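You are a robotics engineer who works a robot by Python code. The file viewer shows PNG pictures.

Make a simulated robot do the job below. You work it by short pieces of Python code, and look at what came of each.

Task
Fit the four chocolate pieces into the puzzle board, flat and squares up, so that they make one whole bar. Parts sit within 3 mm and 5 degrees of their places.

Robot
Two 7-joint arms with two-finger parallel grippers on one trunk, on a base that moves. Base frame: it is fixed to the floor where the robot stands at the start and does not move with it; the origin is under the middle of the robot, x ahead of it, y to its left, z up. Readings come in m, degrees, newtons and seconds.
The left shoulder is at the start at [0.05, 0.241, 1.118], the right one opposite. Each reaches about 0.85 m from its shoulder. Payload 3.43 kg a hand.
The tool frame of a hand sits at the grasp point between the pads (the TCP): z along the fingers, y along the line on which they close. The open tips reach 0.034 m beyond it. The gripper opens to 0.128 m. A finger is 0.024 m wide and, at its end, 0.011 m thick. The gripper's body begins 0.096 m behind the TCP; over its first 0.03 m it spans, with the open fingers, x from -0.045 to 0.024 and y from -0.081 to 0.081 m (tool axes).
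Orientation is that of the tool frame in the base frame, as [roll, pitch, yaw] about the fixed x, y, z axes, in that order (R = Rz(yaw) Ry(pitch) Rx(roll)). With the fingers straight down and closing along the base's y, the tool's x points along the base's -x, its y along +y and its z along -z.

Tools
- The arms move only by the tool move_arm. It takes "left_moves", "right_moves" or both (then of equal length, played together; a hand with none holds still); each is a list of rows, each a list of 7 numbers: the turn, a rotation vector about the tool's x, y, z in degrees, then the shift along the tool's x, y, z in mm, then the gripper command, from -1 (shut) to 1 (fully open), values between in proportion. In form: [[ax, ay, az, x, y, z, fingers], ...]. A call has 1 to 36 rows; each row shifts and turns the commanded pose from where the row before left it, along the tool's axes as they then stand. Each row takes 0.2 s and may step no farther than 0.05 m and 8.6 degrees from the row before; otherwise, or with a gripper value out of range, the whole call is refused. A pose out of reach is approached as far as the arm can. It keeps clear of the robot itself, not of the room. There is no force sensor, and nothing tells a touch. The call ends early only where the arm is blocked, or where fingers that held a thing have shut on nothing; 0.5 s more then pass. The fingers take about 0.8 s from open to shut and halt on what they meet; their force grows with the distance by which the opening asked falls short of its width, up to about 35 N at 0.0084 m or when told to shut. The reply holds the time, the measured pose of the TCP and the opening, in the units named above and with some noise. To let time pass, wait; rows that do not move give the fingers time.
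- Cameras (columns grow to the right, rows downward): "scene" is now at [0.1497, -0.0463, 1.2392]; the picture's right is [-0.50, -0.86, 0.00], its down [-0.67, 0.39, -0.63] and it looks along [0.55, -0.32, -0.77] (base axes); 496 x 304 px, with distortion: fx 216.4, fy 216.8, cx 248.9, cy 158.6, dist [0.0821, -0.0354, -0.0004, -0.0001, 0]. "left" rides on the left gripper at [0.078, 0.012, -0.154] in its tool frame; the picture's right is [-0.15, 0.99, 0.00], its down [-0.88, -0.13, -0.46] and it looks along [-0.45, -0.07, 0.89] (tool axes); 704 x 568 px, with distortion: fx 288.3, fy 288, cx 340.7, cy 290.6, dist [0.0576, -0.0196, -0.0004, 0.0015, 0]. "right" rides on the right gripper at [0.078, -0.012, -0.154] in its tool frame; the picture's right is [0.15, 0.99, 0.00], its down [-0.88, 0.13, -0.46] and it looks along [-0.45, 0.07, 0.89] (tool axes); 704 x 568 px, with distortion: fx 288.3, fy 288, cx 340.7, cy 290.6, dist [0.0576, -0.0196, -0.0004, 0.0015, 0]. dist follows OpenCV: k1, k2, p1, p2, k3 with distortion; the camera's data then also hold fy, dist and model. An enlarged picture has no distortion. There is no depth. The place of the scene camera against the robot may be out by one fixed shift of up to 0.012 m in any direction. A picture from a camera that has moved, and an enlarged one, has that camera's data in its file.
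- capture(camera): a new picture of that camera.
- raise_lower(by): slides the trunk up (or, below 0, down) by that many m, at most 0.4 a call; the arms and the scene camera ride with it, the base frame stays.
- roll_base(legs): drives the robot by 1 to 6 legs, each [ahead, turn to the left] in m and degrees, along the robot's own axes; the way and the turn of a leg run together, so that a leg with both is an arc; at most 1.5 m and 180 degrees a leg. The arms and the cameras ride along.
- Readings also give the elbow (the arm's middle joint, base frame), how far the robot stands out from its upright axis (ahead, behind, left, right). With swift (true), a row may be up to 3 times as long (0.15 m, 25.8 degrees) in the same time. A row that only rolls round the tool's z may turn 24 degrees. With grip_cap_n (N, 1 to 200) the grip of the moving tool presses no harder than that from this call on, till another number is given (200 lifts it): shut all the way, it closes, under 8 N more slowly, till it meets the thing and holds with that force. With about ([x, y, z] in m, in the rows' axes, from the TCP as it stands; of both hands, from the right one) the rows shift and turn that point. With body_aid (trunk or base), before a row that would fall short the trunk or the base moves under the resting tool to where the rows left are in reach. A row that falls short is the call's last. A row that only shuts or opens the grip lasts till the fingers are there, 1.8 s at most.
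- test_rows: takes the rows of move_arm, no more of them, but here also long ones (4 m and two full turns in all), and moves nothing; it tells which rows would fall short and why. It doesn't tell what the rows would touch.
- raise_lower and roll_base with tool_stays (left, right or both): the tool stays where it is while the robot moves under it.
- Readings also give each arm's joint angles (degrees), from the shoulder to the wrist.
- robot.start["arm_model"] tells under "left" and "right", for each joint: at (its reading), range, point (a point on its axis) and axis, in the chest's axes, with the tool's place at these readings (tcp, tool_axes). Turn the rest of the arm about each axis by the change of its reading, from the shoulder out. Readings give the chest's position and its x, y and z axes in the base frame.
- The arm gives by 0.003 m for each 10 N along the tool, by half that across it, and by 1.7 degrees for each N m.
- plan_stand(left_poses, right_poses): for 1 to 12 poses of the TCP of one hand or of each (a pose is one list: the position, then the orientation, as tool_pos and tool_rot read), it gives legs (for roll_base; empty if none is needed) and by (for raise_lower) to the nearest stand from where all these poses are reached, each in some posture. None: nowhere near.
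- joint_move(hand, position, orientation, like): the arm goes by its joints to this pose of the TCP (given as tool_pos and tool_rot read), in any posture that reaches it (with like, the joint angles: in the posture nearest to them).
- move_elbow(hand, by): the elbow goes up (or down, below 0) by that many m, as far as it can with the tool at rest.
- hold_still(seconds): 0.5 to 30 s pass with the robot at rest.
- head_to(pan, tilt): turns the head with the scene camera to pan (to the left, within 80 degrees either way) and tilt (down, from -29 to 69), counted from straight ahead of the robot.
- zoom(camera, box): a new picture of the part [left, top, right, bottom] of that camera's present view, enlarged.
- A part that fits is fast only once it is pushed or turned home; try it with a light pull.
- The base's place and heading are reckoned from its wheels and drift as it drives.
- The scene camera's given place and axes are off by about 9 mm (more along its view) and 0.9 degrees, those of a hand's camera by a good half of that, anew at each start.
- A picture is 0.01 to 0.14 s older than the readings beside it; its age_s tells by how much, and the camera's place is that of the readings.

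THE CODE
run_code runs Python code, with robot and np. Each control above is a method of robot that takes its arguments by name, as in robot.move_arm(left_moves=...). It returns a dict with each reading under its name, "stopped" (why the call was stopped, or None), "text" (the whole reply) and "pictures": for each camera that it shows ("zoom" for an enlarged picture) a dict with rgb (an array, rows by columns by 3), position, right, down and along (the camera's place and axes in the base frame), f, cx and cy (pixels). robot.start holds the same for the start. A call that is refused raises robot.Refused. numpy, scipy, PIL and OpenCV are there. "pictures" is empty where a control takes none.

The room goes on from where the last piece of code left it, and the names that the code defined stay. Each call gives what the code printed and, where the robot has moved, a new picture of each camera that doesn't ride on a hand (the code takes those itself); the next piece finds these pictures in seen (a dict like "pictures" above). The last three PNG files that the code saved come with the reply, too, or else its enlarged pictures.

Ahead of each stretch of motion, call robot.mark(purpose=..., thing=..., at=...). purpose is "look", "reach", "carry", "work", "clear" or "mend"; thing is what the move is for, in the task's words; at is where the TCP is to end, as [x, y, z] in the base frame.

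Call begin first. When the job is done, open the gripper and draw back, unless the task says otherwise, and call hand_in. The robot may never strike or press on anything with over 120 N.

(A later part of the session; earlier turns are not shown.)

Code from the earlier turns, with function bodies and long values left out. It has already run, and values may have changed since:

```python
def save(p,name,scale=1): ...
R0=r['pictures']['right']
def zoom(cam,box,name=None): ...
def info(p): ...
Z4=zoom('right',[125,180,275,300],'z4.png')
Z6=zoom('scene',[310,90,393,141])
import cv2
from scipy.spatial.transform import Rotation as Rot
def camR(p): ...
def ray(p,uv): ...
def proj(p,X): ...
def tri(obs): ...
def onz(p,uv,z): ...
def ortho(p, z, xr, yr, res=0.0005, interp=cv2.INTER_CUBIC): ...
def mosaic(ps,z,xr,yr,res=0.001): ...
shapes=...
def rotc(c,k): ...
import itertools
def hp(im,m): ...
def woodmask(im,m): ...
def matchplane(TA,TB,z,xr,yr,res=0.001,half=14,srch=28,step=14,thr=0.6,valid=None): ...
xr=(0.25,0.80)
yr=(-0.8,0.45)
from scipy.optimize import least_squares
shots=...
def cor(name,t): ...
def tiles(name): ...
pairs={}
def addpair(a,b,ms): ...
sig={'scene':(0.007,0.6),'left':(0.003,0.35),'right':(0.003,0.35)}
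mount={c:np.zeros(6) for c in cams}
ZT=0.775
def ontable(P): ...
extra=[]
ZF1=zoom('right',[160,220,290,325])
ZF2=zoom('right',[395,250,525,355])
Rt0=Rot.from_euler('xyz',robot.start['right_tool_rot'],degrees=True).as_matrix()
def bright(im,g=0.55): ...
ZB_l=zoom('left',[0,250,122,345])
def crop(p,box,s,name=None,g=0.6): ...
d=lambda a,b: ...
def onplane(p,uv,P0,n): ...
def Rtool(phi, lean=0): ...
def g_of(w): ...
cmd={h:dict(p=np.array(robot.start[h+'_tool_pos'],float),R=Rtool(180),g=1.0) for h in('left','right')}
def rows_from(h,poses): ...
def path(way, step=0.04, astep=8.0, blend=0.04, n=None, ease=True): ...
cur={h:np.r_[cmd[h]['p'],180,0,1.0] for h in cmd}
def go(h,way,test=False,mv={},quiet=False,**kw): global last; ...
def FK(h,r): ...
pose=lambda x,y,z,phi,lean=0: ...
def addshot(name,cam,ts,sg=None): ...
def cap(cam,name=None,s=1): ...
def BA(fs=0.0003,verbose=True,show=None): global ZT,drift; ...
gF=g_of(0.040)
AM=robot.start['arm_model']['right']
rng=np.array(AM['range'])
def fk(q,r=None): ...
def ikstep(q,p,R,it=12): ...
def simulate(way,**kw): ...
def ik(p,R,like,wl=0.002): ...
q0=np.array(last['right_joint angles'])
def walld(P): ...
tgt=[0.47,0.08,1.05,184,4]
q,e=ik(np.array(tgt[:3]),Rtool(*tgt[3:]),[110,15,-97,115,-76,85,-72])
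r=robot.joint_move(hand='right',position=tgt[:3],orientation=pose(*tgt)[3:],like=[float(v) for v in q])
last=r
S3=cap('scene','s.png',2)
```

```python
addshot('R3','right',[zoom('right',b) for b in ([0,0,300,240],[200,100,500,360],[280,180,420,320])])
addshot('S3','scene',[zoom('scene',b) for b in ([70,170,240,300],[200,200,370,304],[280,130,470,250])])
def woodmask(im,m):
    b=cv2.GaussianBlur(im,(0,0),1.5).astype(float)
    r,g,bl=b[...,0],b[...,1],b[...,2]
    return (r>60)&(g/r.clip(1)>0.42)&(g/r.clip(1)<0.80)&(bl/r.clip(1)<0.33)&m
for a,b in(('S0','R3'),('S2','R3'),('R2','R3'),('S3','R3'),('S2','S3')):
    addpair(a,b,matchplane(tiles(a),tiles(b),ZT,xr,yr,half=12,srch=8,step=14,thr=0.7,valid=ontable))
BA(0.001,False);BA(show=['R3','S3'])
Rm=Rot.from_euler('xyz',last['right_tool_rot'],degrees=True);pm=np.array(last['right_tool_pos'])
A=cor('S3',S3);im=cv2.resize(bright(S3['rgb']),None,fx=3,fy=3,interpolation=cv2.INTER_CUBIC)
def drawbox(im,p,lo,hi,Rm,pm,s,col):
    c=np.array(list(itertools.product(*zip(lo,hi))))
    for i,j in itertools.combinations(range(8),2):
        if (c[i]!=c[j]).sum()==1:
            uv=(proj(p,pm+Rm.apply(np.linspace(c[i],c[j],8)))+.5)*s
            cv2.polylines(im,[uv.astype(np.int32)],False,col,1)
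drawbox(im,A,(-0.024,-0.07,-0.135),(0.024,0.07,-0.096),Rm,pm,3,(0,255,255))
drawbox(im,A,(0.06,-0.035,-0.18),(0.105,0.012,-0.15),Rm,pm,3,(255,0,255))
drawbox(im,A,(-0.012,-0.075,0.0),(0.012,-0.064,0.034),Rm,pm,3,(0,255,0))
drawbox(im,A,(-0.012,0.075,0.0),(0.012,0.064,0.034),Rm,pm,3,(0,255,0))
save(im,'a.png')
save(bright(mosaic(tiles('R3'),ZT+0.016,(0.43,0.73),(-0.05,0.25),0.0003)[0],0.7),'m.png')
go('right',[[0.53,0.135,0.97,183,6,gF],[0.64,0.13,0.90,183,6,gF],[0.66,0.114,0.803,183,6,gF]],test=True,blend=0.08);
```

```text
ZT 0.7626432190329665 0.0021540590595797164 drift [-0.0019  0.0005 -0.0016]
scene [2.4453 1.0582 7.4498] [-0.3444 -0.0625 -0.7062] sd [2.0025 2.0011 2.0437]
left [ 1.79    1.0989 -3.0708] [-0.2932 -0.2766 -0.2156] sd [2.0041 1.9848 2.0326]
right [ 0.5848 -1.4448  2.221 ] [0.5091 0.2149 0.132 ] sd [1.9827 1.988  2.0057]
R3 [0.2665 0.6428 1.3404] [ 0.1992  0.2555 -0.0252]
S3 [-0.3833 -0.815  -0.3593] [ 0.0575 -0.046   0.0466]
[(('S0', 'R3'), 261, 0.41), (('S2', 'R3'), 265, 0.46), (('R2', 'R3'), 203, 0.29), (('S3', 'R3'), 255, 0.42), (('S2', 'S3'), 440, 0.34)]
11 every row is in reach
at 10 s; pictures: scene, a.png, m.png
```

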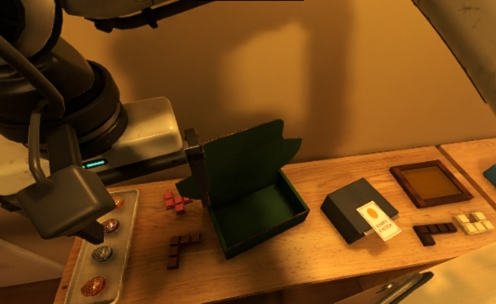

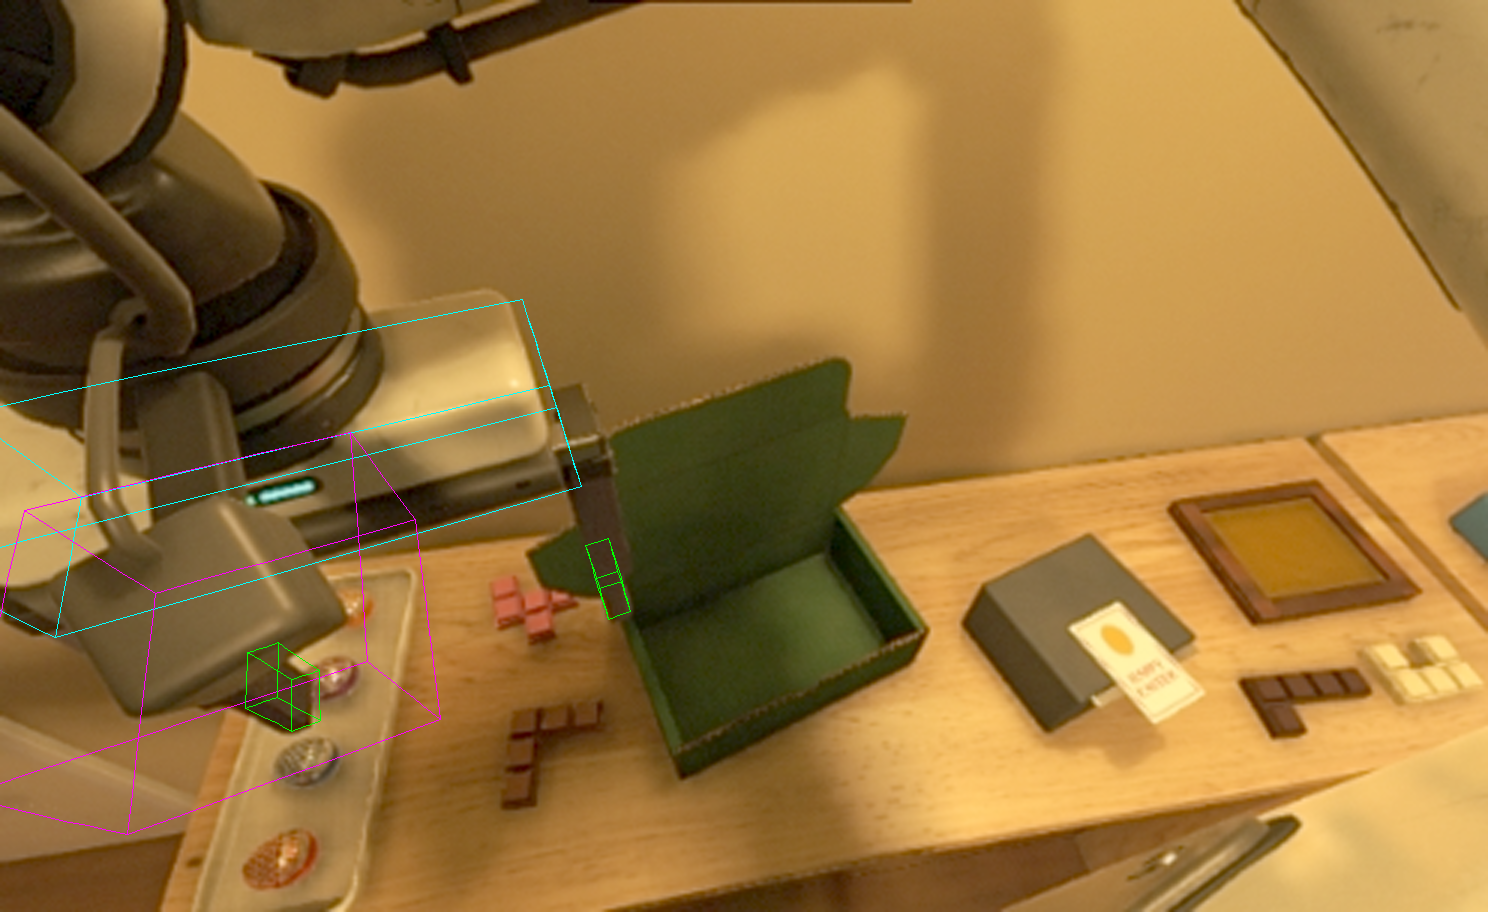

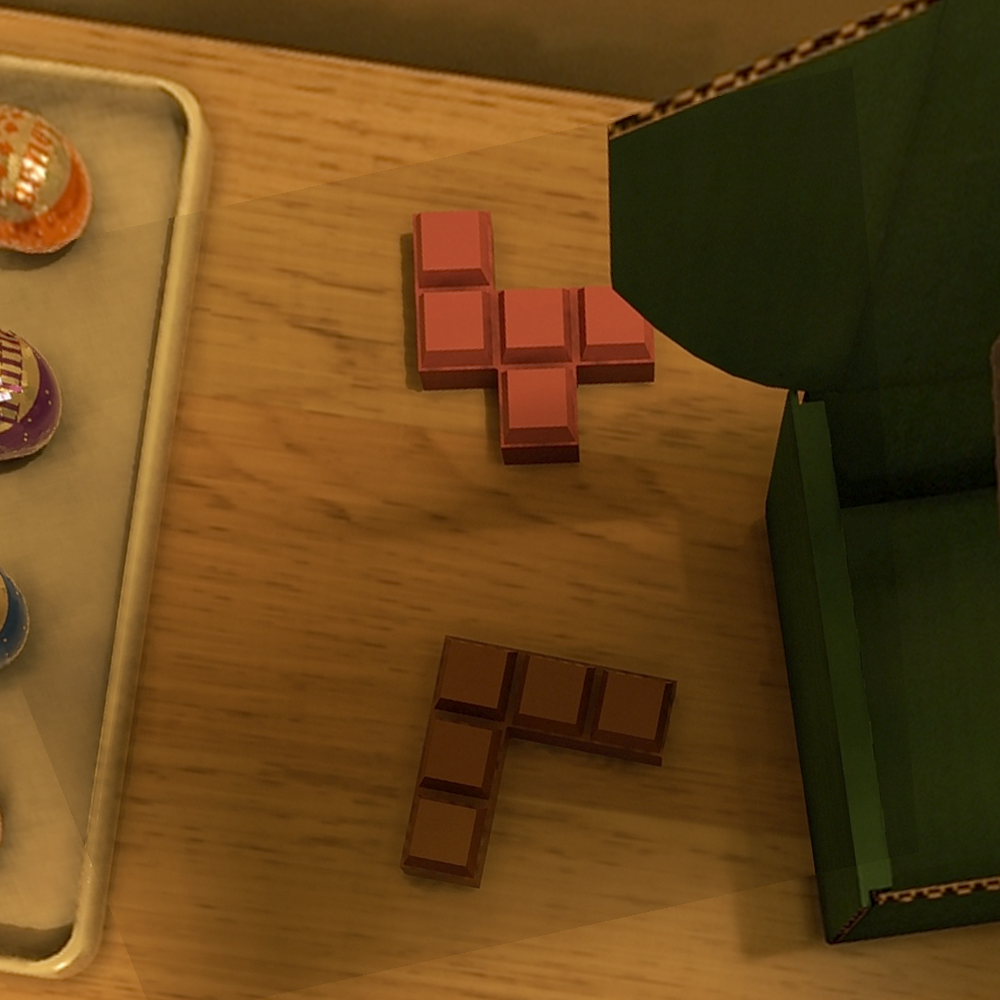

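```python
import matplotlib
```

```text
Traceback (most recent call last):
  File "code24", line 2, in <module>
    import matplotlib
ModuleNotFoundError: No module named 'matplotlib'
at 10 s; pictures: none, as the robot has not moved
```

```python
for n in('S2','S3','R2','R3','L2'):
    print(n,[(t['position'],t['f'],t['cx'],t['cy'],t['age_s']) for t in shots[n]['tiles']])
def resplot(keys,name='m.png',k=40):
    ims=[]
    for a,b in keys:
        da,db=pairs[(a,b)]
        def hit(n,d):
            p,R=shots[n]['p'],shots[n]['R'];d=d@R.T;return p+d*((ZT-p[2])/d[:,2])[:,None]
        P,Q=hit(a,da),hit(b,db);im=np.full((430,1000,3),255,np.uint8)
        f=lambda P:(int((0.25-P[1])*1000),int((0.73-P[0])*1000))
        for p,q in zip(P,Q):
            if np.linalg.norm(q-p)<0.0015:cv2.line(im,f(p),f(p+(q-p)*k),(255,0,0),1)
            cv2.circle(im,f(p),1,(0,0,0),-1)
        cv2.putText(im,a+b,(10,400),0,1,(0,0,0));ims.append(im)
    save(np.vstack(ims),name)
resplot([('S2','S3'),('S0','S2'),('S3','R3'),('R2','R3')])
```

```text
S2 [(array([0.2986, 0.0003, 1.3194]), 522.0, 466.2, -26.6, 0.123), (array([0.2986, 0.0003, 1.3194]), 642.8, 144.2, -117.0, 0.123), (array([0.2986, 0.0003, 1.3194]), 557.8, -64.1, 73.2, 0.123)]
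S3 [(array([0.2984, 0.0004, 1.3198]), 522.0, 466.2, -26.6, 0.119), (array([0.2984, 0.0004, 1.3198]), 642.8, 144.2, -117.0, 0.119), (array([0.2984, 0.0004, 1.3198]), 557.8, -64.1, 73.2, 0.119)]
R2 [(array([ 0.4151, -0.2843,  1.3414]), 893.4, 924.2, 869.8, 0.102), (array([ 0.4151, -0.2843,  1.3414]), 735.4, 391.4, 596.1, 0.102), (array([ 0.4151, -0.2843,  1.3414]), 830.5, -132.0, 399.1, 0.102)]
R3 [(array([0.382 , 0.0599, 1.1964]), 692.0, 799.1, 682.9, 0.099), (array([0.382 , 0.0599, 1.1964]), 641.5, 332.8, 415.4, 0.099), (array([0.382 , 0.0599, 1.1964]), 1180.1, 314.6, 449.3, 0.099)]
L2 [(array([0.2675, 0.3668, 1.3343]), 742.2, 916.2, 329.8, 0.098), (array([0.2675, 0.3668, 1.3343]), 970.2, 651.4, 336.5, 0.098)]
at 10 s; pictures: m.png
```

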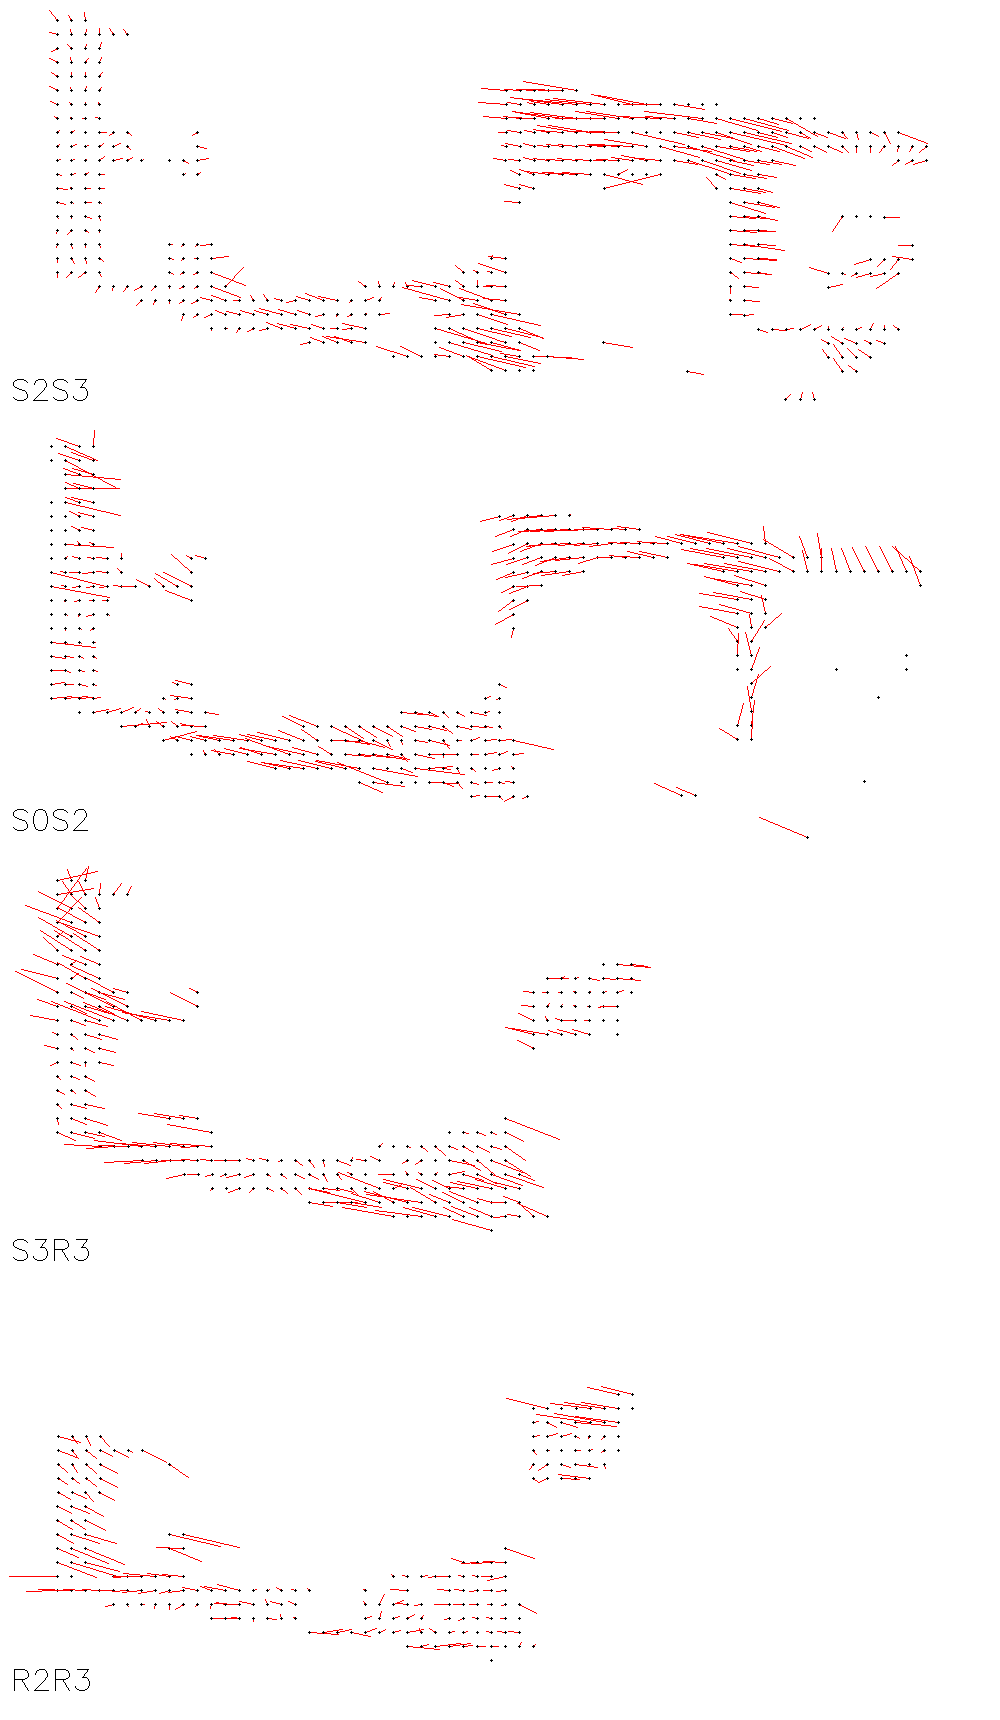

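```python
dropped={n:shots.pop(n) for n in('S2','L2','R2')}
for k in list(pairs):
    if k[0] in dropped or k[1] in dropped: pairs.pop(k)
robot.mark(purpose='reach',thing='pink chocolate piece',at=[0.648,0.116,0.855])
r=go('right',[[0.53,0.135,0.98,182,4,gF],[0.645,0.13,0.93,182,4,gF],[0.648,0.116,0.855,182,4,gF]],blend=0.05)
L4=cap('left');R4=cap('right','r.png',1.5);S4=cap('scene','s.png',2)
z=zoom('left',[0,220,330,400]);save(bright(z['rgb']),'l.png',1.5)
```

```text
10 rows; t 12.8 stopped None pos [0.65, 0.1169, 0.8525] err mm [ 2.   0.9 -2.5] rot err [0.1956 0.1074 0.3138] w 0.0399
  joints [87.5, 5.7, -107.4, 70.5, -90.3, 71.4, -104.5] elbow [0.5459, -0.1573, 1.1749] chest [0.1422, 0.0151, 1.1959] [0.1387, 0.0178, 11.7]
at 13 s; pictures: scene, r.png, s.png, l.png
```

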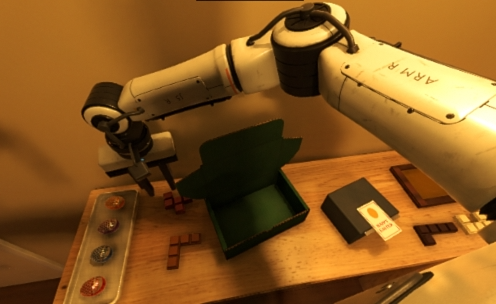

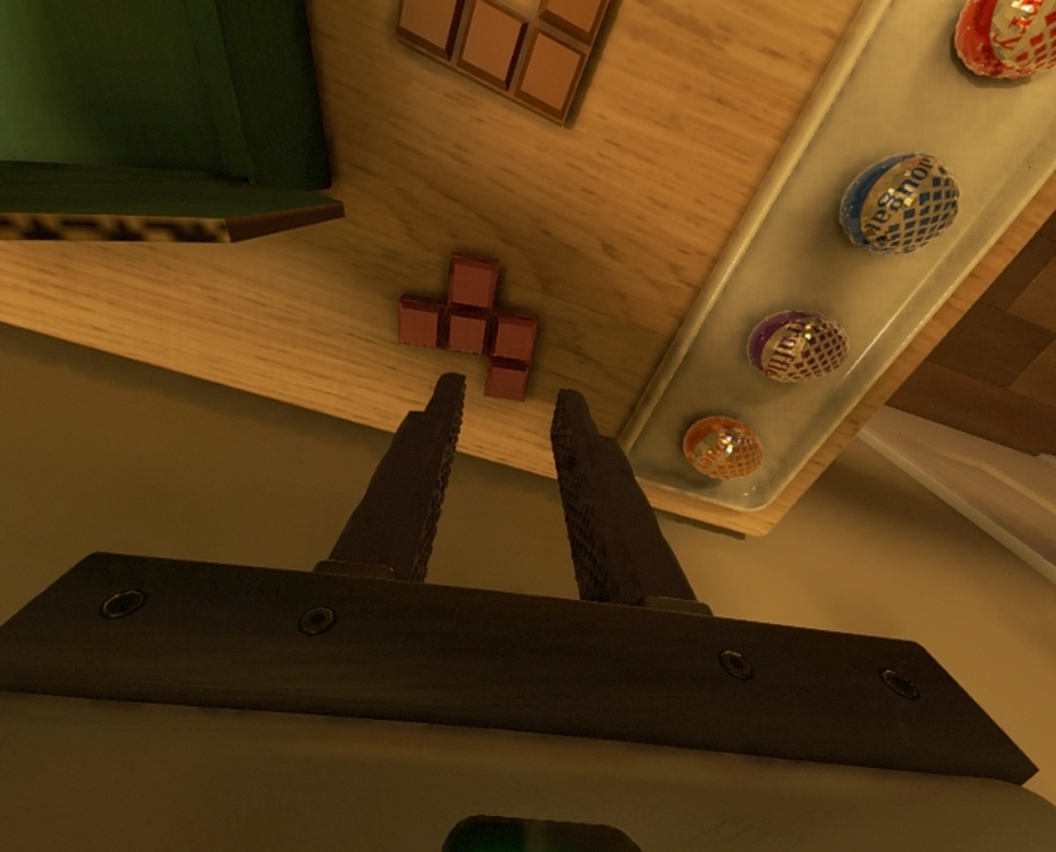

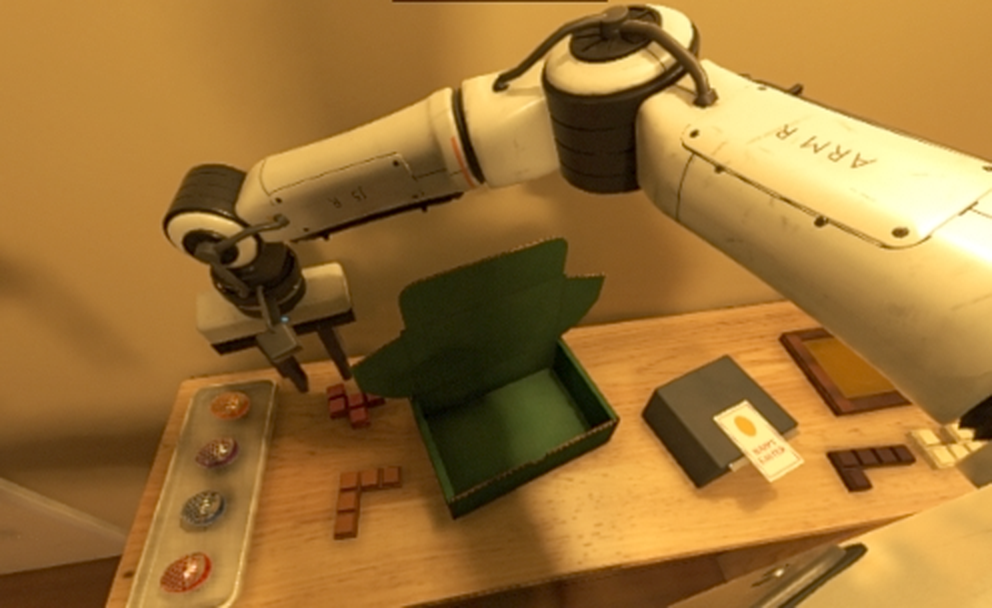

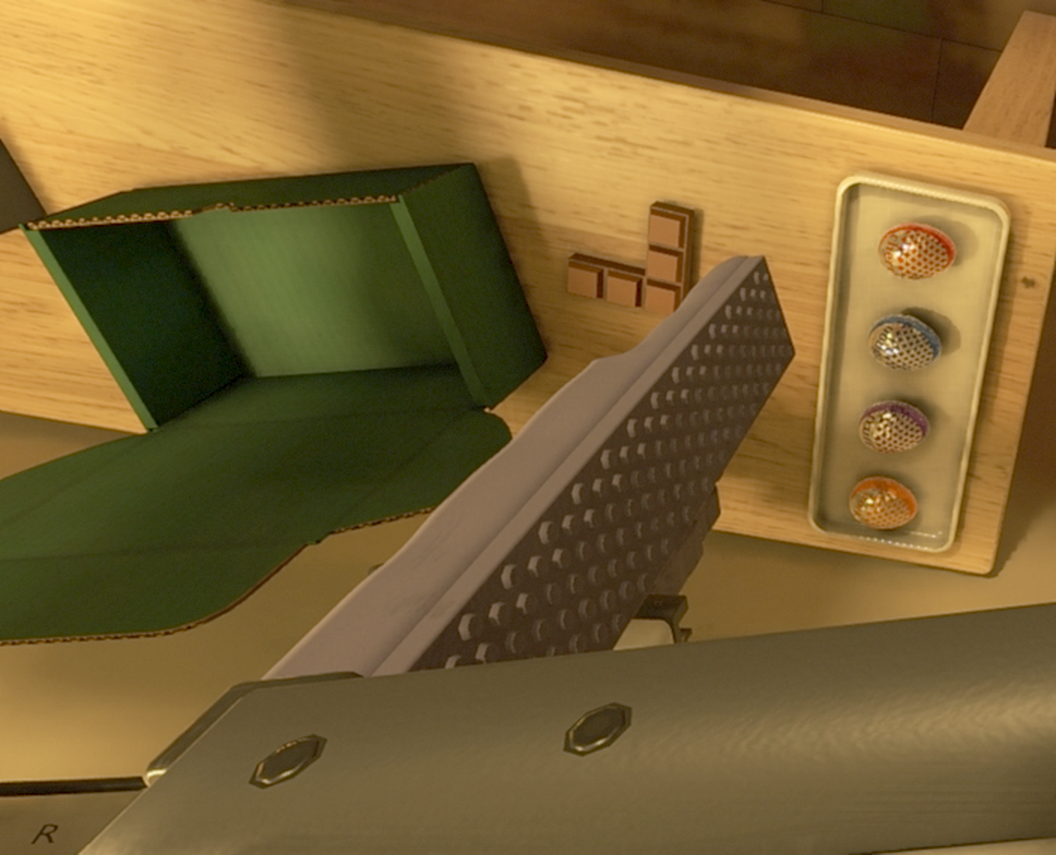

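```python
robot.mark(purpose='reach',thing='pink chocolate piece',at=[0.648,0.116,0.855])
r=robot.move_elbow(hand='right',by=0.05);print(r['text'])
def hold(t=0.5):
    global last
    r=robot.hold_still(seconds=t);last=r;h='right'
    Rm=Rot.from_euler('xyz',r[h+'_tool_rot'],degrees=True)
    print('hold t',r['time'],'pos',r[h+'_tool_pos'],'err mm',(np.array(r[h+'_tool_pos'])-cmd[h]['p'])*1000,'rot err',(Rm*cmd[h]['R'].inv()).as_rotvec(degrees=True),'w',r[h+'_gripper_width'],'chest',r['chest position'])
hold()
addshot('R4','right',[zoom('right',b) for b in ([0,140,260,350],[230,0,560,260],[240,150,480,345],[250,160,400,280])])
FT4=zoom('right',[270,230,410,340]);save(bright(FT4['rgb'],0.45),'a.png',2);save(bright(shots['R4']['tiles'][-1]['rgb'],0.6),'b.png',2)
```

```text
time: 13.7
left_tool_pos: [0.3456, 0.3705, 1.1801]
left_tool_rot: [179.9, 0.1, -168.1]
left_gripper_width: 0.128
left_joint angles: [135.5, 73.0, -91.2, 125.2, -52.1, 115.2, -119.1]
left_elbow: [0.1576, 0.5603, 1.2763]
right_tool_pos: [0.65, 0.1172, 0.8529]
right_tool_rot: [179.8, 3.9, -177.7]
right_gripper_width: 0.0399
right_joint angles: [98.2, 0.2, -125.8, 70.5, -72.2, 58.8, -106.5]
right_elbow: [0.5393, -0.1319, 1.2326]
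trunk travel left (down, up): [-0.37, 0.031]
robot x, y, heading: [0.1387, 0.0179, 11.7]
stands out: [0.557, 0.28, 0.594, 0.302]
chest position: [0.1411, 0.0151, 1.1992]
chest axes: [[0.9787, 0.2054, 0.0001], [-0.2054, 0.9787, -0.0002], [-0.0002, 0.0002, 1.0]]
head pan, tilt: [-30.2, 50.6]
hold t 14.2 pos [0.6499, 0.117, 0.8526] err mm [ 1.9  1.  -2.4] rot err [0.1957 0.1072 0.2138] w 0.0399 chest [0.1413, 0.0149, 1.1991]
at 14 s; pictures: scene, a.png, b.png
```

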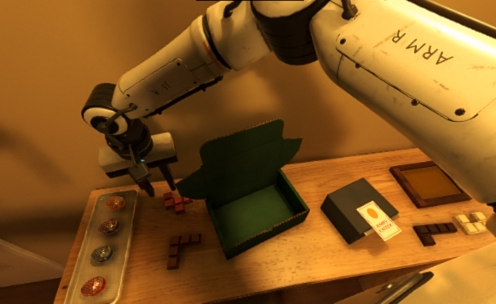

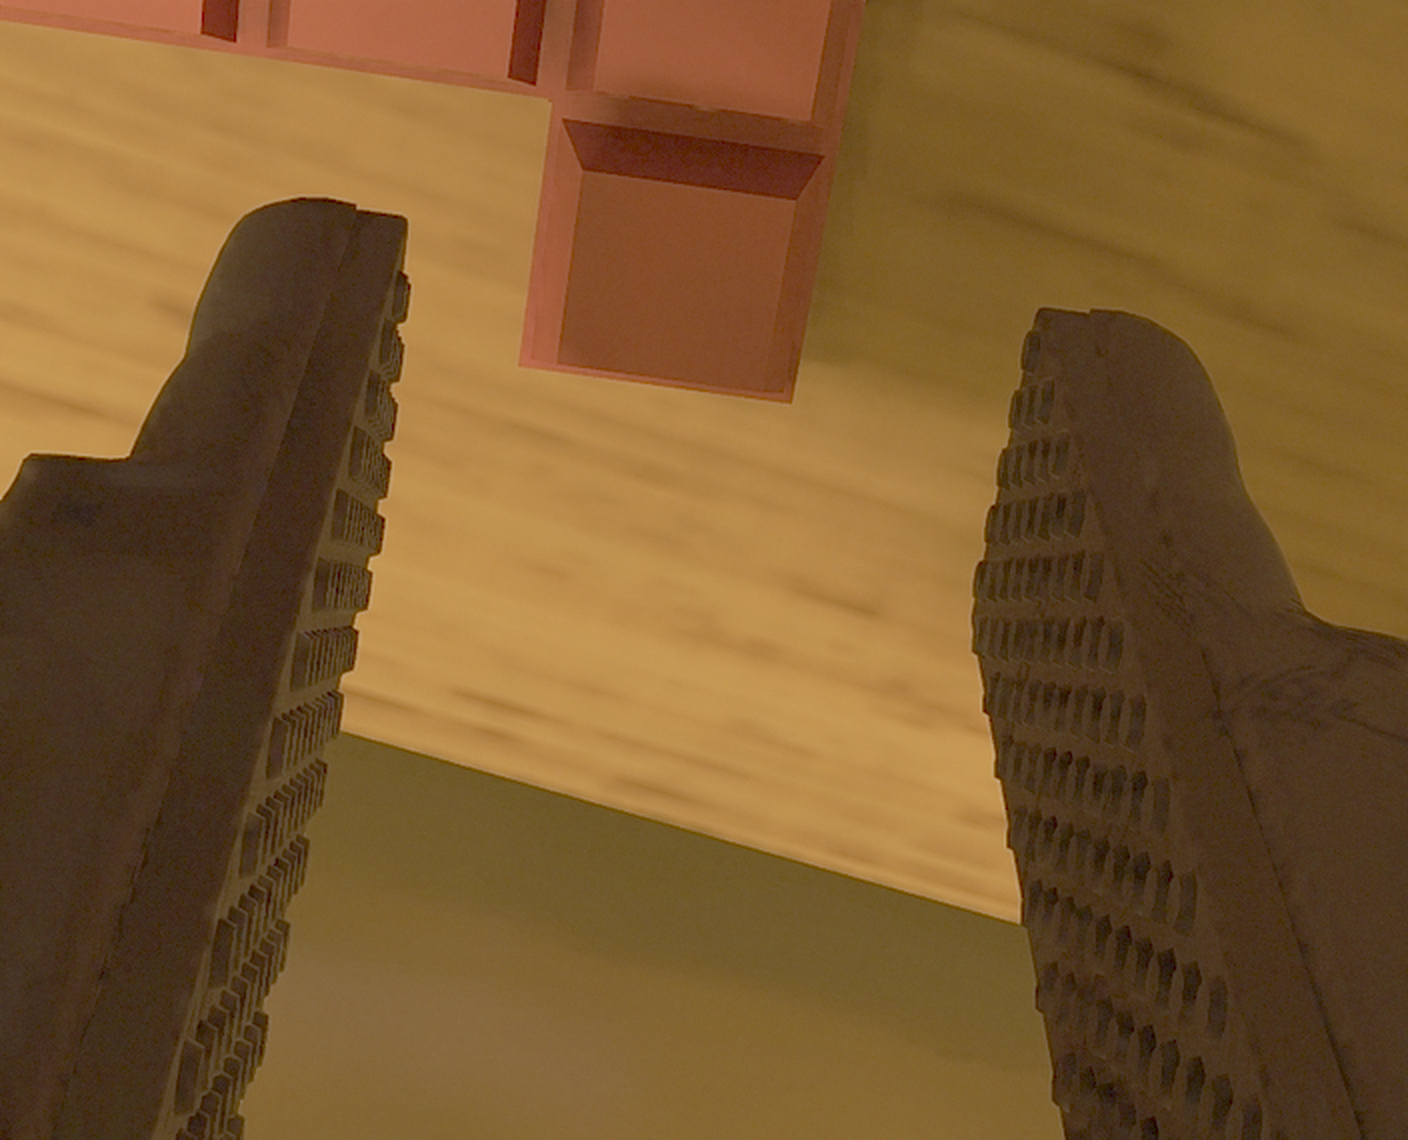

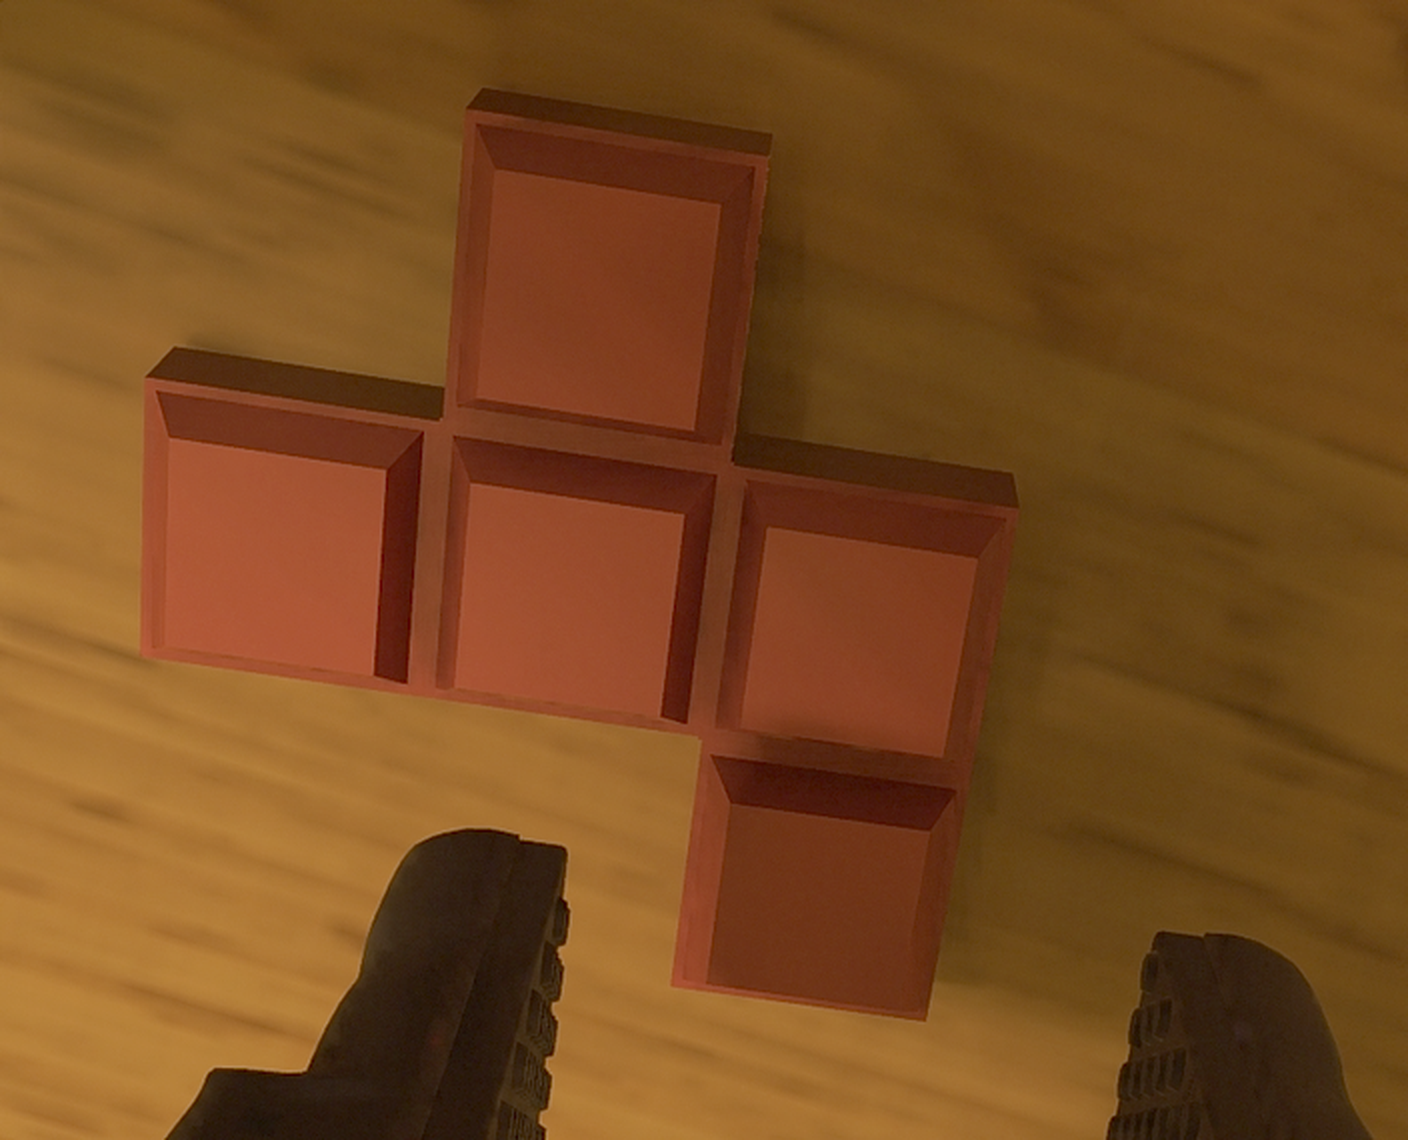

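```python
for a,b in(('S0','R4'),('S3','R4'),('R3','R4')):
    addpair(a,b,matchplane(tiles(a),tiles(b),ZT,(0.42,0.76),(-0.15,0.25),res=0.0005,half=20,srch=16,step=16,thr=0.75,valid=lambda P:P[1]<0.185 and walld(P)>0.015))
addpair('S0','S3',matchplane(tiles('S0'),tiles('S3'),ZT,xr,yr,half=12,srch=8,step=14,thr=0.7,valid=ontable))
BA(0.001,False);BA(show=['R3','S3','R4'])
for n in('R3','R4'):
    rd=shots[n]['read'];Rm=Rot.from_euler('xyz',rd['right_tool_rot'],degrees=True).as_matrix()
    print(Rm.T@shots[n]['R0'],Rm.T@(shots[n]['p0']-rd['right_tool_pos']))
RC0=Rot.from_matrix([Rt0.T@camR(R0)]+[Rot.from_euler('xyz',shots[n]['read']['right_tool_rot'],degrees=True).as_matrix().T@shots[n]['R0'] for n in('R3','R4')]).mean().as_matrix()
PC0=np.array([0.078,-0.012,-0.154])
def nrm(p,uv,s=1): return np.array([((uv[0]+.5)/s-.5-p['cx'])/p['f'],((uv[1]+.5)/s-.5-p['cy'])/p['f']])
fobs=[(nrm(ZF1,(660,164),1.5),1,-1,.128),(nrm(ZF2,(358,147),1.5),1,1,.128),(nrm(ZF1,(659,441),1.5),-1,-1,.128),(nrm(ZF2,(279,386),1.5),-1,1,.128),(nrm(FT4,(407,216),2),1,-1,.0399),(nrm(FT4,(1038,307),2),1,1,.0399)]
def fres(m,off,hw):
    Rc=RC0@Rot.from_rotvec(m[3:]).as_matrix();pc=PC0+RC0@m[:3];r=[]
    for uv,sx,sy,w in fobs:
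        c=(np.array([sx*hw,sy*(w/2+off),0.034])-pc)@Rc;r+=list((c[:2]/c[2]-uv)*0.2)
    return np.array(r)
s=least_squares(lambda x:np.r_[fres(x[:6],x[6],x[7])/0.0001,(x[3:6]-mount['right'][3:])/np.radians(0.2)],np.r_[mount['right'],0,0.012],x_scale=0.001)
print(s.x[:3]*1000,np.degrees(s.x[3:6]),s.x[6:]*1000,s.fun);fm=s.x
```

```text
ZT 0.7630552861095781 0.002131219590384616 drift [-0.0023  0.0006 -0.0008]
scene [1.4373 0.2462 7.7527] [-0.4432 -0.0397 -0.7171] sd [2.0355 2.0318 2.0677]
left [ 1.2248  1.8202 -3.3059] [-0.2685 -0.2361 -0.1893] sd [2.0269 2.0217 2.0365]
right [ 1.4392 -1.2073  3.3026] [0.4848 0.2158 0.0945] sd [1.9908 1.9965 2.0246]
R3 [-0.0671  0.8067  1.6887] [ 0.1515  0.3273 -0.0484]
S3 [-0.3803 -0.1231 -0.2913] [ 0.0108 -0.0215  0.047 ]
R4 [ 0.4451 -0.6841 -0.9668] [-0.1204 -0.1721  0.0745]
[(('S0', 'R3'), 261, 0.4), (('S3', 'R3'), 255, 0.48), (('S0', 'R4'), 156, 0.24), (('S3', 'R4'), 130, 0.26), (('R3', 'R4'), 145, 0.21), (('S0', 'S3'), 369, 0.19)]
[[ 0.146  -0.8799 -0.4521]
 [ 0.9893  0.1296  0.0672]
 [-0.0005 -0.457   0.8894]] [ 0.0785 -0.0126 -0.1525]
[[ 0.1458 -0.8805 -0.451 ]
 [ 0.9893  0.1295  0.067 ]
 [-0.0006 -0.4559  0.89  ]] [ 0.0802 -0.0122 -0.1552]
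[ 0.0576 -0.496   7.4541] [0.4771 0.3128 0.1846] [ 0.9922 11.7396] [-1.2857  2.4134 -0.3914 -3.2437  0.5813 -3.4116 -0.5325  3.5513  0.6408  1.5118  0.991  -0.817  -0.0383  0.4852  0.4504]
at 14 s; pictures: none, as the robot has not moved
```

```python
sig['right']=(0.005,0.35)
extra[:]=[lambda m,ps,zt:fres(m['right'],fm[6],fm[7])/0.00015]
shots['R3']['sig']=np.array([0.003]*3+[np.radians(0.5)]*3)
BA(show=['R0','R3','S3','R4'])
GEO=dict(a=0.0241,g=0.0003,b1=0.0107,b2=0.0088,h1=0.011,h2=0.016, W=0.122,H=0.098,hb=0.012,hr=0.0055,rw=0.018)
def box_poly(lo,hi): return np.vstack([np.eye(3),-np.eye(3)]),np.r_[hi,-np.array(lo)]
def piece_model(name,G):
    a,g,b1,b2,h1,h2=[G[k] for k in('a','g','b1','b2','h1','h2')]
    cs={(-r,-c) for r,c in shapes[name]};E=[];Ps=[]
    for (i,j) in sorted(cs):
        C=np.array([i*a,j*a])
        for d in((1,0),(0,1),(-1,0),(0,-1)):
            t=(-d[1],d[0]);D=np.array(d);T=np.array(t)
            E.append((np.r_[C+b2*(D-T),h2],np.r_[C+b2*(D+T),h2]));E.append((np.r_[C+b1*(D-T),h1],np.r_[C+b1*(D+T),h1]))
            if (i+d[0],j+d[1]) not in cs:
                ends=[]
                for s in(-1,1):
                    n1=(i+s*t[0],j+s*t[1]);n2=(n1[0]+d[0],n1[1]+d[1])
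                    ex=a/2-g if n1 not in cs else (a/2+g if n2 in cs else a/2)
                    ends.append(C+D*(a/2-g)+s*T*ex)
                E.append((np.r_[ends[0],h1],np.r_[ends[1],h1]));E.append((np.r_[ends[0],0],np.r_[ends[1],0]))
                if (i+t[0],j+t[1]) not in cs:E.append((np.r_[ends[1],0],np.r_[ends[1],h1]))
        ex=lambda d:a/2 if (i+d[0],j+d[1]) in cs else a/2-g
        Ps.append(box_poly([C[0]-ex((-1,0)),C[1]-ex((0,-1)),0],[C[0]+ex((1,0)),C[1]+ex((0,1)),h1]))
        k=(b1-b2)/(h2-h1);N=np.array([[1,0,k],[0,1,k],[-1,0,k],[0,-1,k],[0,0,1],[0,0,-1]]);Ps.append((N,np.r_[N[:4,:2]@C+b1+k*h1,h2,-h1]))
    return np.array(E),Ps
def board_model(G):
    # origin: middle of the recess floor
    x,y,hr,hb,rw=G['H']/2,G['W']/2,G['hr'],G['hb'],G['rw'];E=[]
    for (X_,Y_,Z_) in((x,y,hr),(x,y,0),(x+rw,y+rw,hr)):
        c=[(X_,Y_,Z_),(-X_,Y_,Z_),(-X_,-Y_,Z_),(X_,-Y_,Z_)]
        E+=[(c[i],c[(i+1)%4]) for i in range(4)]
    Ps=[box_poly([x,-y-rw,-hb],[x+rw,y+rw,hr]),box_poly([-x-rw,-y-rw,-hb],[-x,y+rw,hr]),box_poly([-x-rw,y,-hb],[x+rw,y+rw,hr]),box_poly([-x-rw,-y-rw,-hb],[x+rw,-y,hr])]
    return np.array(E,float),Ps
def model(n,G): return board_model(G) if n=='B' else piece_model(n,G)
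def hand_polys(w):
    Ps=[box_poly([-0.03,-0.085,-0.14],[0.026,0.085,-0.094])]
    for s in(-1,1):
        for th,z0,z1,hx in((0.0125,0.0,0.035,0.0128),(0.019,-0.1,0.003,0.0145)):
            ys=sorted([s*(w/2-0.0003),s*(w/2+th)]);Ps.append(box_poly([-hx,ys[0],z0],[hx,ys[1],z1]))
    return Ps
def occluded(P,o,Ps):
    D=o-P;occ=np.zeros(len(P),bool)
    for N,d in Ps:
        num=(d-2e-5)-P@N.T;den=D@N.T
        with np.errstate(divide='ignore',invalid='ignore'):t=num/den
        t0=np.where(den<0,t,-np.inf).max(1).clip(0);t1=np.where(den>0,t,np.inf).min(1).clip(None,1)
        occ|=t1>t0
    return occ
def toolpose_cam(p):
    # tool pose that belongs to a (corrected) right camera pose
    m=mount['right'];Rc=RC0@Rot.from_rotvec(m[3:]).as_matrix();pc=PC0+RC0@m[:3]
    R=camR(p)@Rc.T;return np.array(p['position'])-R@pc,R
def xf(ps,P): return Rot.from_euler('xyz',ps[3:],degrees=True).apply(P)+ps[:3]
def ixf(ps,P): return Rot.from_euler('xyz',ps[3:],degrees=True).inv().apply(P-np.array(ps[:3]))
from scipy.ndimage import map_coordinates
from scipy.spatial import cKDTree
def fit(views,objs,free,gfree=(),w=None,srch=(0.002,0.001,0.0005,0.0003),out=None,G=None,verbose=True,gam=0.55):
    # objs: name->[x,y,z,roll,pitch,yaw]; free: name->indices
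    G=dict(G or GEO);objs={n:np.array(v,float) for n,v in objs.items()}
    imgs=[cv2.GaussianBlur(np.sqrt(v['rgb'].astype(np.float32)+4),(0,0),0.9) for v in views]
    keys=[(n,i) for n in free for i in free[n]]
    def unpack(x):
        o={n:v.copy() for n,v in objs.items()};g=dict(G)
        for (n,i),v in zip(keys,x):o[n][i]+=v*(0.001 if i<3 else 1)
        for k,v in zip(gfree,x[len(keys):]):g[k]+=v*0.001
        return o,g
    for sr in srch:
        M={n:model(n,G) for n in objs};obs=[]
        for vi,(v,im) in enumerate(zip(views,imgs)):
            S=[];o=np.array(v['position']);hh,ww=im.shape[:2]
            for n in objs:
                E=M[n][0];ln=np.linalg.norm(E[:,1]-E[:,0],axis=1)
                ei=np.concatenate([np.full(max(1,int(l/0.001)-1),k) for k,l in enumerate(ln)]);tt=np.concatenate([np.linspace(0.001/l,1-0.001/l,max(1,int(l/0.001)-1)) for l in ln])
                P=xf(objs[n],E[ei,0]+tt[:,None]*(E[ei,1]-E[ei,0]));P2=xf(objs[n],E[ei,0]+(tt[:,None]+0.01)*(E[ei,1]-E[ei,0]))
                ok=np.ones(len(P),bool)
                for m in objs:ok&=~occluded(ixf(objs[m],P),ixf(objs[m],o),M[m][1])
                if w is not None:
                    tp,tR=toolpose_cam(v);ok&=~occluded((P-tp)@tR,(o-tp)@tR,hand_polys(w))
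                uv=proj(v,P);t=proj(v,P2)-uv;t/=np.linalg.norm(t,axis=1)[:,None]
                ok&=(uv[:,0]>4)&(uv[:,0]<ww-5)&(uv[:,1]>4)&(uv[:,1]<hh-5)
                S.append((n,ei[ok],tt[ok],uv[ok],t[ok],v['f']/((P[ok]-o)@camR(v)[:,2])))
            allu=np.vstack([s[3] for s in S]);allt=np.vstack([s[4] for s in S]);allid=np.concatenate([s[1]+1000*k for k,s in enumerate(S)])
            if len(allu)==0:continue
            tree=cKDTree(allu)
            for k,(n,ei,tt,uv,t,sc) in enumerate(S):
                if n not in free or len(uv)==0:continue
                nr=np.c_[-t[:,1],t[:,0]];K=int(max(3,sr*np.median(sc)))+1;ss=np.arange(-K,K+0.1,0.5)
                prof=0
                for dt in(-2,-1,0,1,2):
                    Q=uv[:,None]+ss[None,:,None]*nr[:,None]+dt*t[:,None]
                    prof=prof+np.stack([map_coordinates(im[...,c],[Q[...,1],Q[...,0]],order=1,mode='nearest') for c in range(3)],-1)/5
                gr=np.linalg.norm(np.gradient(prof,0.5,axis=1),axis=2);keep=[];tg=[]
                for i in range(len(uv)):
                    lo,hi=-K,K;bad=False
                    for j in tree.query_ball_point(uv[i],2*K+sc[i]*0.001):
                        if allid[j]==ei[i]+1000*k or abs(allt[j]@t[i])<0.9 or abs((allu[j]-uv[i])@t[i])>sc[i]*0.0008:continue
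                        dn=(allu[j]-uv[i])@nr[i]
                        if abs(dn)<3.0:bad=True
                        if sr<=0.001:
                            if dn>0:hi=min(hi,dn*0.5)
                            else:lo=max(lo,dn*0.5)
                    if bad:continue
                    gi=gr[i];pk=[j for j in range(1,len(ss)-1) if gi[j]>=gi[j-1] and gi[j]>gi[j+1] and lo<=ss[j]<=hi and gi[j]>0.07]
                    if not pk:continue
                    j=max(pk,key=lambda j:np.sqrt(gi[j])*np.exp(-(ss[j]/K)**2))
                    ds=0.25*(gi[j-1]-gi[j+1])/(gi[j-1]-2*gi[j]+gi[j+1]);keep.append(i);tg.append((*(uv[i]+(ss[j]+ds)*nr[i]),min(1,gi[j]/0.25)))
                if keep:obs.append((vi,n,ei[keep],tt[keep],np.array(tg),nr[keep],sc[keep]))
        def res(x):
            o,g=unpack(x);Es={n:(model(n,g)[0] if gfree else M[n][0]) for n in free};r=[]
            for vi,n,ei,tt,tg,nr,sc in obs:
                E=Es[n];uv=proj(views[vi],xf(o[n],E[ei,0]+tt[:,None]*(E[ei,1]-E[ei,0])))
                r.append(((uv-tg[:,:2])*nr).sum(1)/sc*1000*tg[:,2])
            return np.concatenate(r)
        s=least_squares(res,np.zeros(len(keys)+len(gfree)),loss='cauchy',f_scale=max(0.05,sr*200),diff_step=None,max_nfev=30)
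        objs,G=unpack(s.x)
    if verbose:
        print('n',len(s.fun),'med',round(np.median(abs(s.fun)),3),{k:round(G[k]*1000,2) for k in gfree})
        for n in free:print(' ',n,np.round(objs[n][:3]*1000,2),np.round(objs[n][3:],2))
    if out: overlay(views[-1],objs,out,w,G,gam=gam)
    return objs,G
def overlay(v,objs,out,w=None,G=None,s=2,gam=0.55):
    G=G or GEO;im=cv2.resize(bright(v['rgb'],gam),None,fx=s,fy=s,interpolation=cv2.INTER_CUBIC);M={n:model(n,G) for n in objs};o=np.array(v['position'])
    for n in objs:
        P=xf(objs[n],np.vstack([np.linspace(a,b,int(np.linalg.norm(b-a)/0.001)+2) for a,b in M[n][0]]));ok=np.ones(len(P),bool)
        for m in objs:ok&=~occluded(ixf(objs[m],P),ixf(objs[m],o),M[m][1])
        if w is not None:
            tp,tR=toolpose_cam(v);ok&=~occluded((P-tp)@tR,(o-tp)@tR,hand_polys(w))
        if ok.any():
            for u in (proj(v,P[ok])+.5)*s-.5:cv2.circle(im,(int(round(u[0])),int(round(u[1]))),1,(0,255,255),-1)
    save(im,out)
v=tiles('R4')[-1]
c0=onz(v,(820/2,905/2),ZT+0.016);c1=onz(v,(275/2,560/2),ZT+0.016);c2=onz(v,(858/2,640/2),ZT+0.016);yaw=np.degrees(np.arctan2(*(c2-c1)[[1,0]]))-90;print(c0,yaw,np.linalg.norm(c1-c2)/2)
O,G=fit([v],{'F':[c0[0],c0[1],ZT,0,0,yaw]},{'F':[0,1,5]},('a','g','b1','b2','h1','h2'),w=0.04,out='a.png')
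print(toolpose_cam(v))
```

```text
ZT 0.7605165098113087 0.0007054445997332266 drift [-0.0027  0.0019 -0.0018]
scene [ 0.562  -0.2156 10.8815] [-0.4799 -0.043  -0.6496] sd [0.7078 0.6656 0.6617]
left [ 1.3776  3.3481 -0.3153] [-0.2454 -0.2218 -0.1384] sd [0.8396 0.757  0.6576]
right [ 0.5255 -1.0413  7.3845] [0.3153 0.1868 0.1451] sd [0.2799 0.2505 0.2111]
R0 [-0.4029  0.0575 -0.0133] [0.0026 0.0505 0.0111]
R3 [0.8861 1.6857 3.4906] [ 0.1713  0.6254 -0.0949]
S3 [-0.428   0.0071 -0.1444] [ 0.0221 -0.0108  0.0067]
R4 [ 0.3931 -0.0714 -0.1253] [-0.0313 -0.0671  0.0229]
[(('S0', 'R0'), 344, 0.2), (('L0', 'R0'), 191, 0.18), (('S0', 'R3'), 261, 0.43), (('S3', 'R3'), 255, 0.45), (('S0', 'R4'), 156, 0.24), (('S3', 'R4'), 130, 0.25), (('R3', 'R4'), 145, 0.2), (('S0', 'S3'), 369, 0.2)]
[0.6591 0.1163 0.7765] 2.5702850248274984 0.024027924105889956
n 939 med 0.015 {'a': np.float64(24.11), 'g': np.float64(0.27), 'b1': np.float64(10.87), 'b2': np.float64(8.67), 'h1': np.float64(10.82), 'h2': np.float64(15.85)}
  F [659.58 116.   760.52] [0.   0.   2.06]
(array([0.6481, 0.1166, 0.8535]), array([[-0.997 , -0.0377,  0.0682],
       [-0.0374,  0.9993,  0.006 ],
       [-0.0684,  0.0034, -0.9977]]))
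at 14 s; pictures: a.png
```

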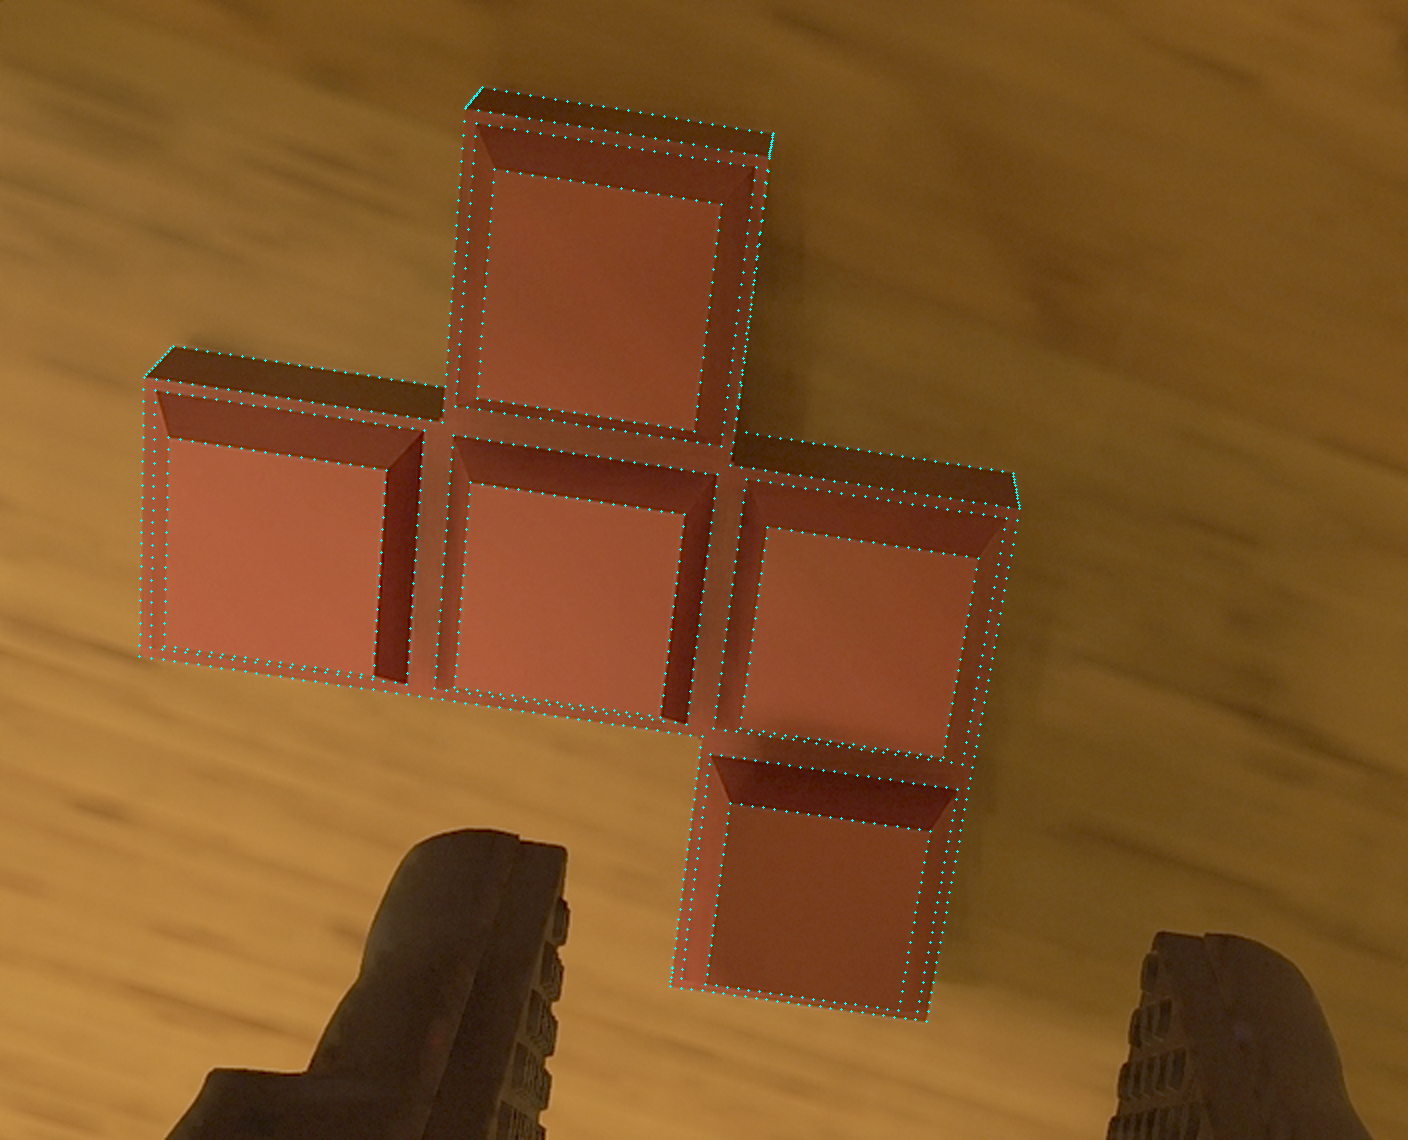

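```python
GEO.update(G);OBJ=dict(O)
vs=[cor('S0',Z6),cor('R0',Z4),cor('L0',ZB_l)]
O,G=fit([vs[0],vs[2]],{'B':[0.4815,-0.6125,ZT+0.012,0,0,-7.3]},{'B':[0,1,2,5]},('W','H','hr','rw'),srch=(0.004,0.003,0.002,0.001,0.001),out='b.png')
overlay(vs[0],O,'a.png',G=G,s=3)
OBJ.update(O);Gb=G
O,_=fit([tiles('R3')[-1]],{'V':[0.5275,0.1085,ZT,0,0,-10.7]},{'V':[0,1,5]},srch=(0.003,0.002,0.001,0.0005),out='c.png');OBJ.update(O)
```

```text
n 1853 med 0.126 {'W': np.float64(111.55), 'H': np.float64(91.01), 'hr': np.float64(5.03), 'rw': np.float64(20.37)}
  B [ 481.53 -608.07  772.15] [ 0.    0.   -7.49]
n 537 med 0.028 {}
  V [529.96 109.25 760.52] [  0.     0.   -11.29]
at 14 s; pictures: b.png, a.png, c.png
```

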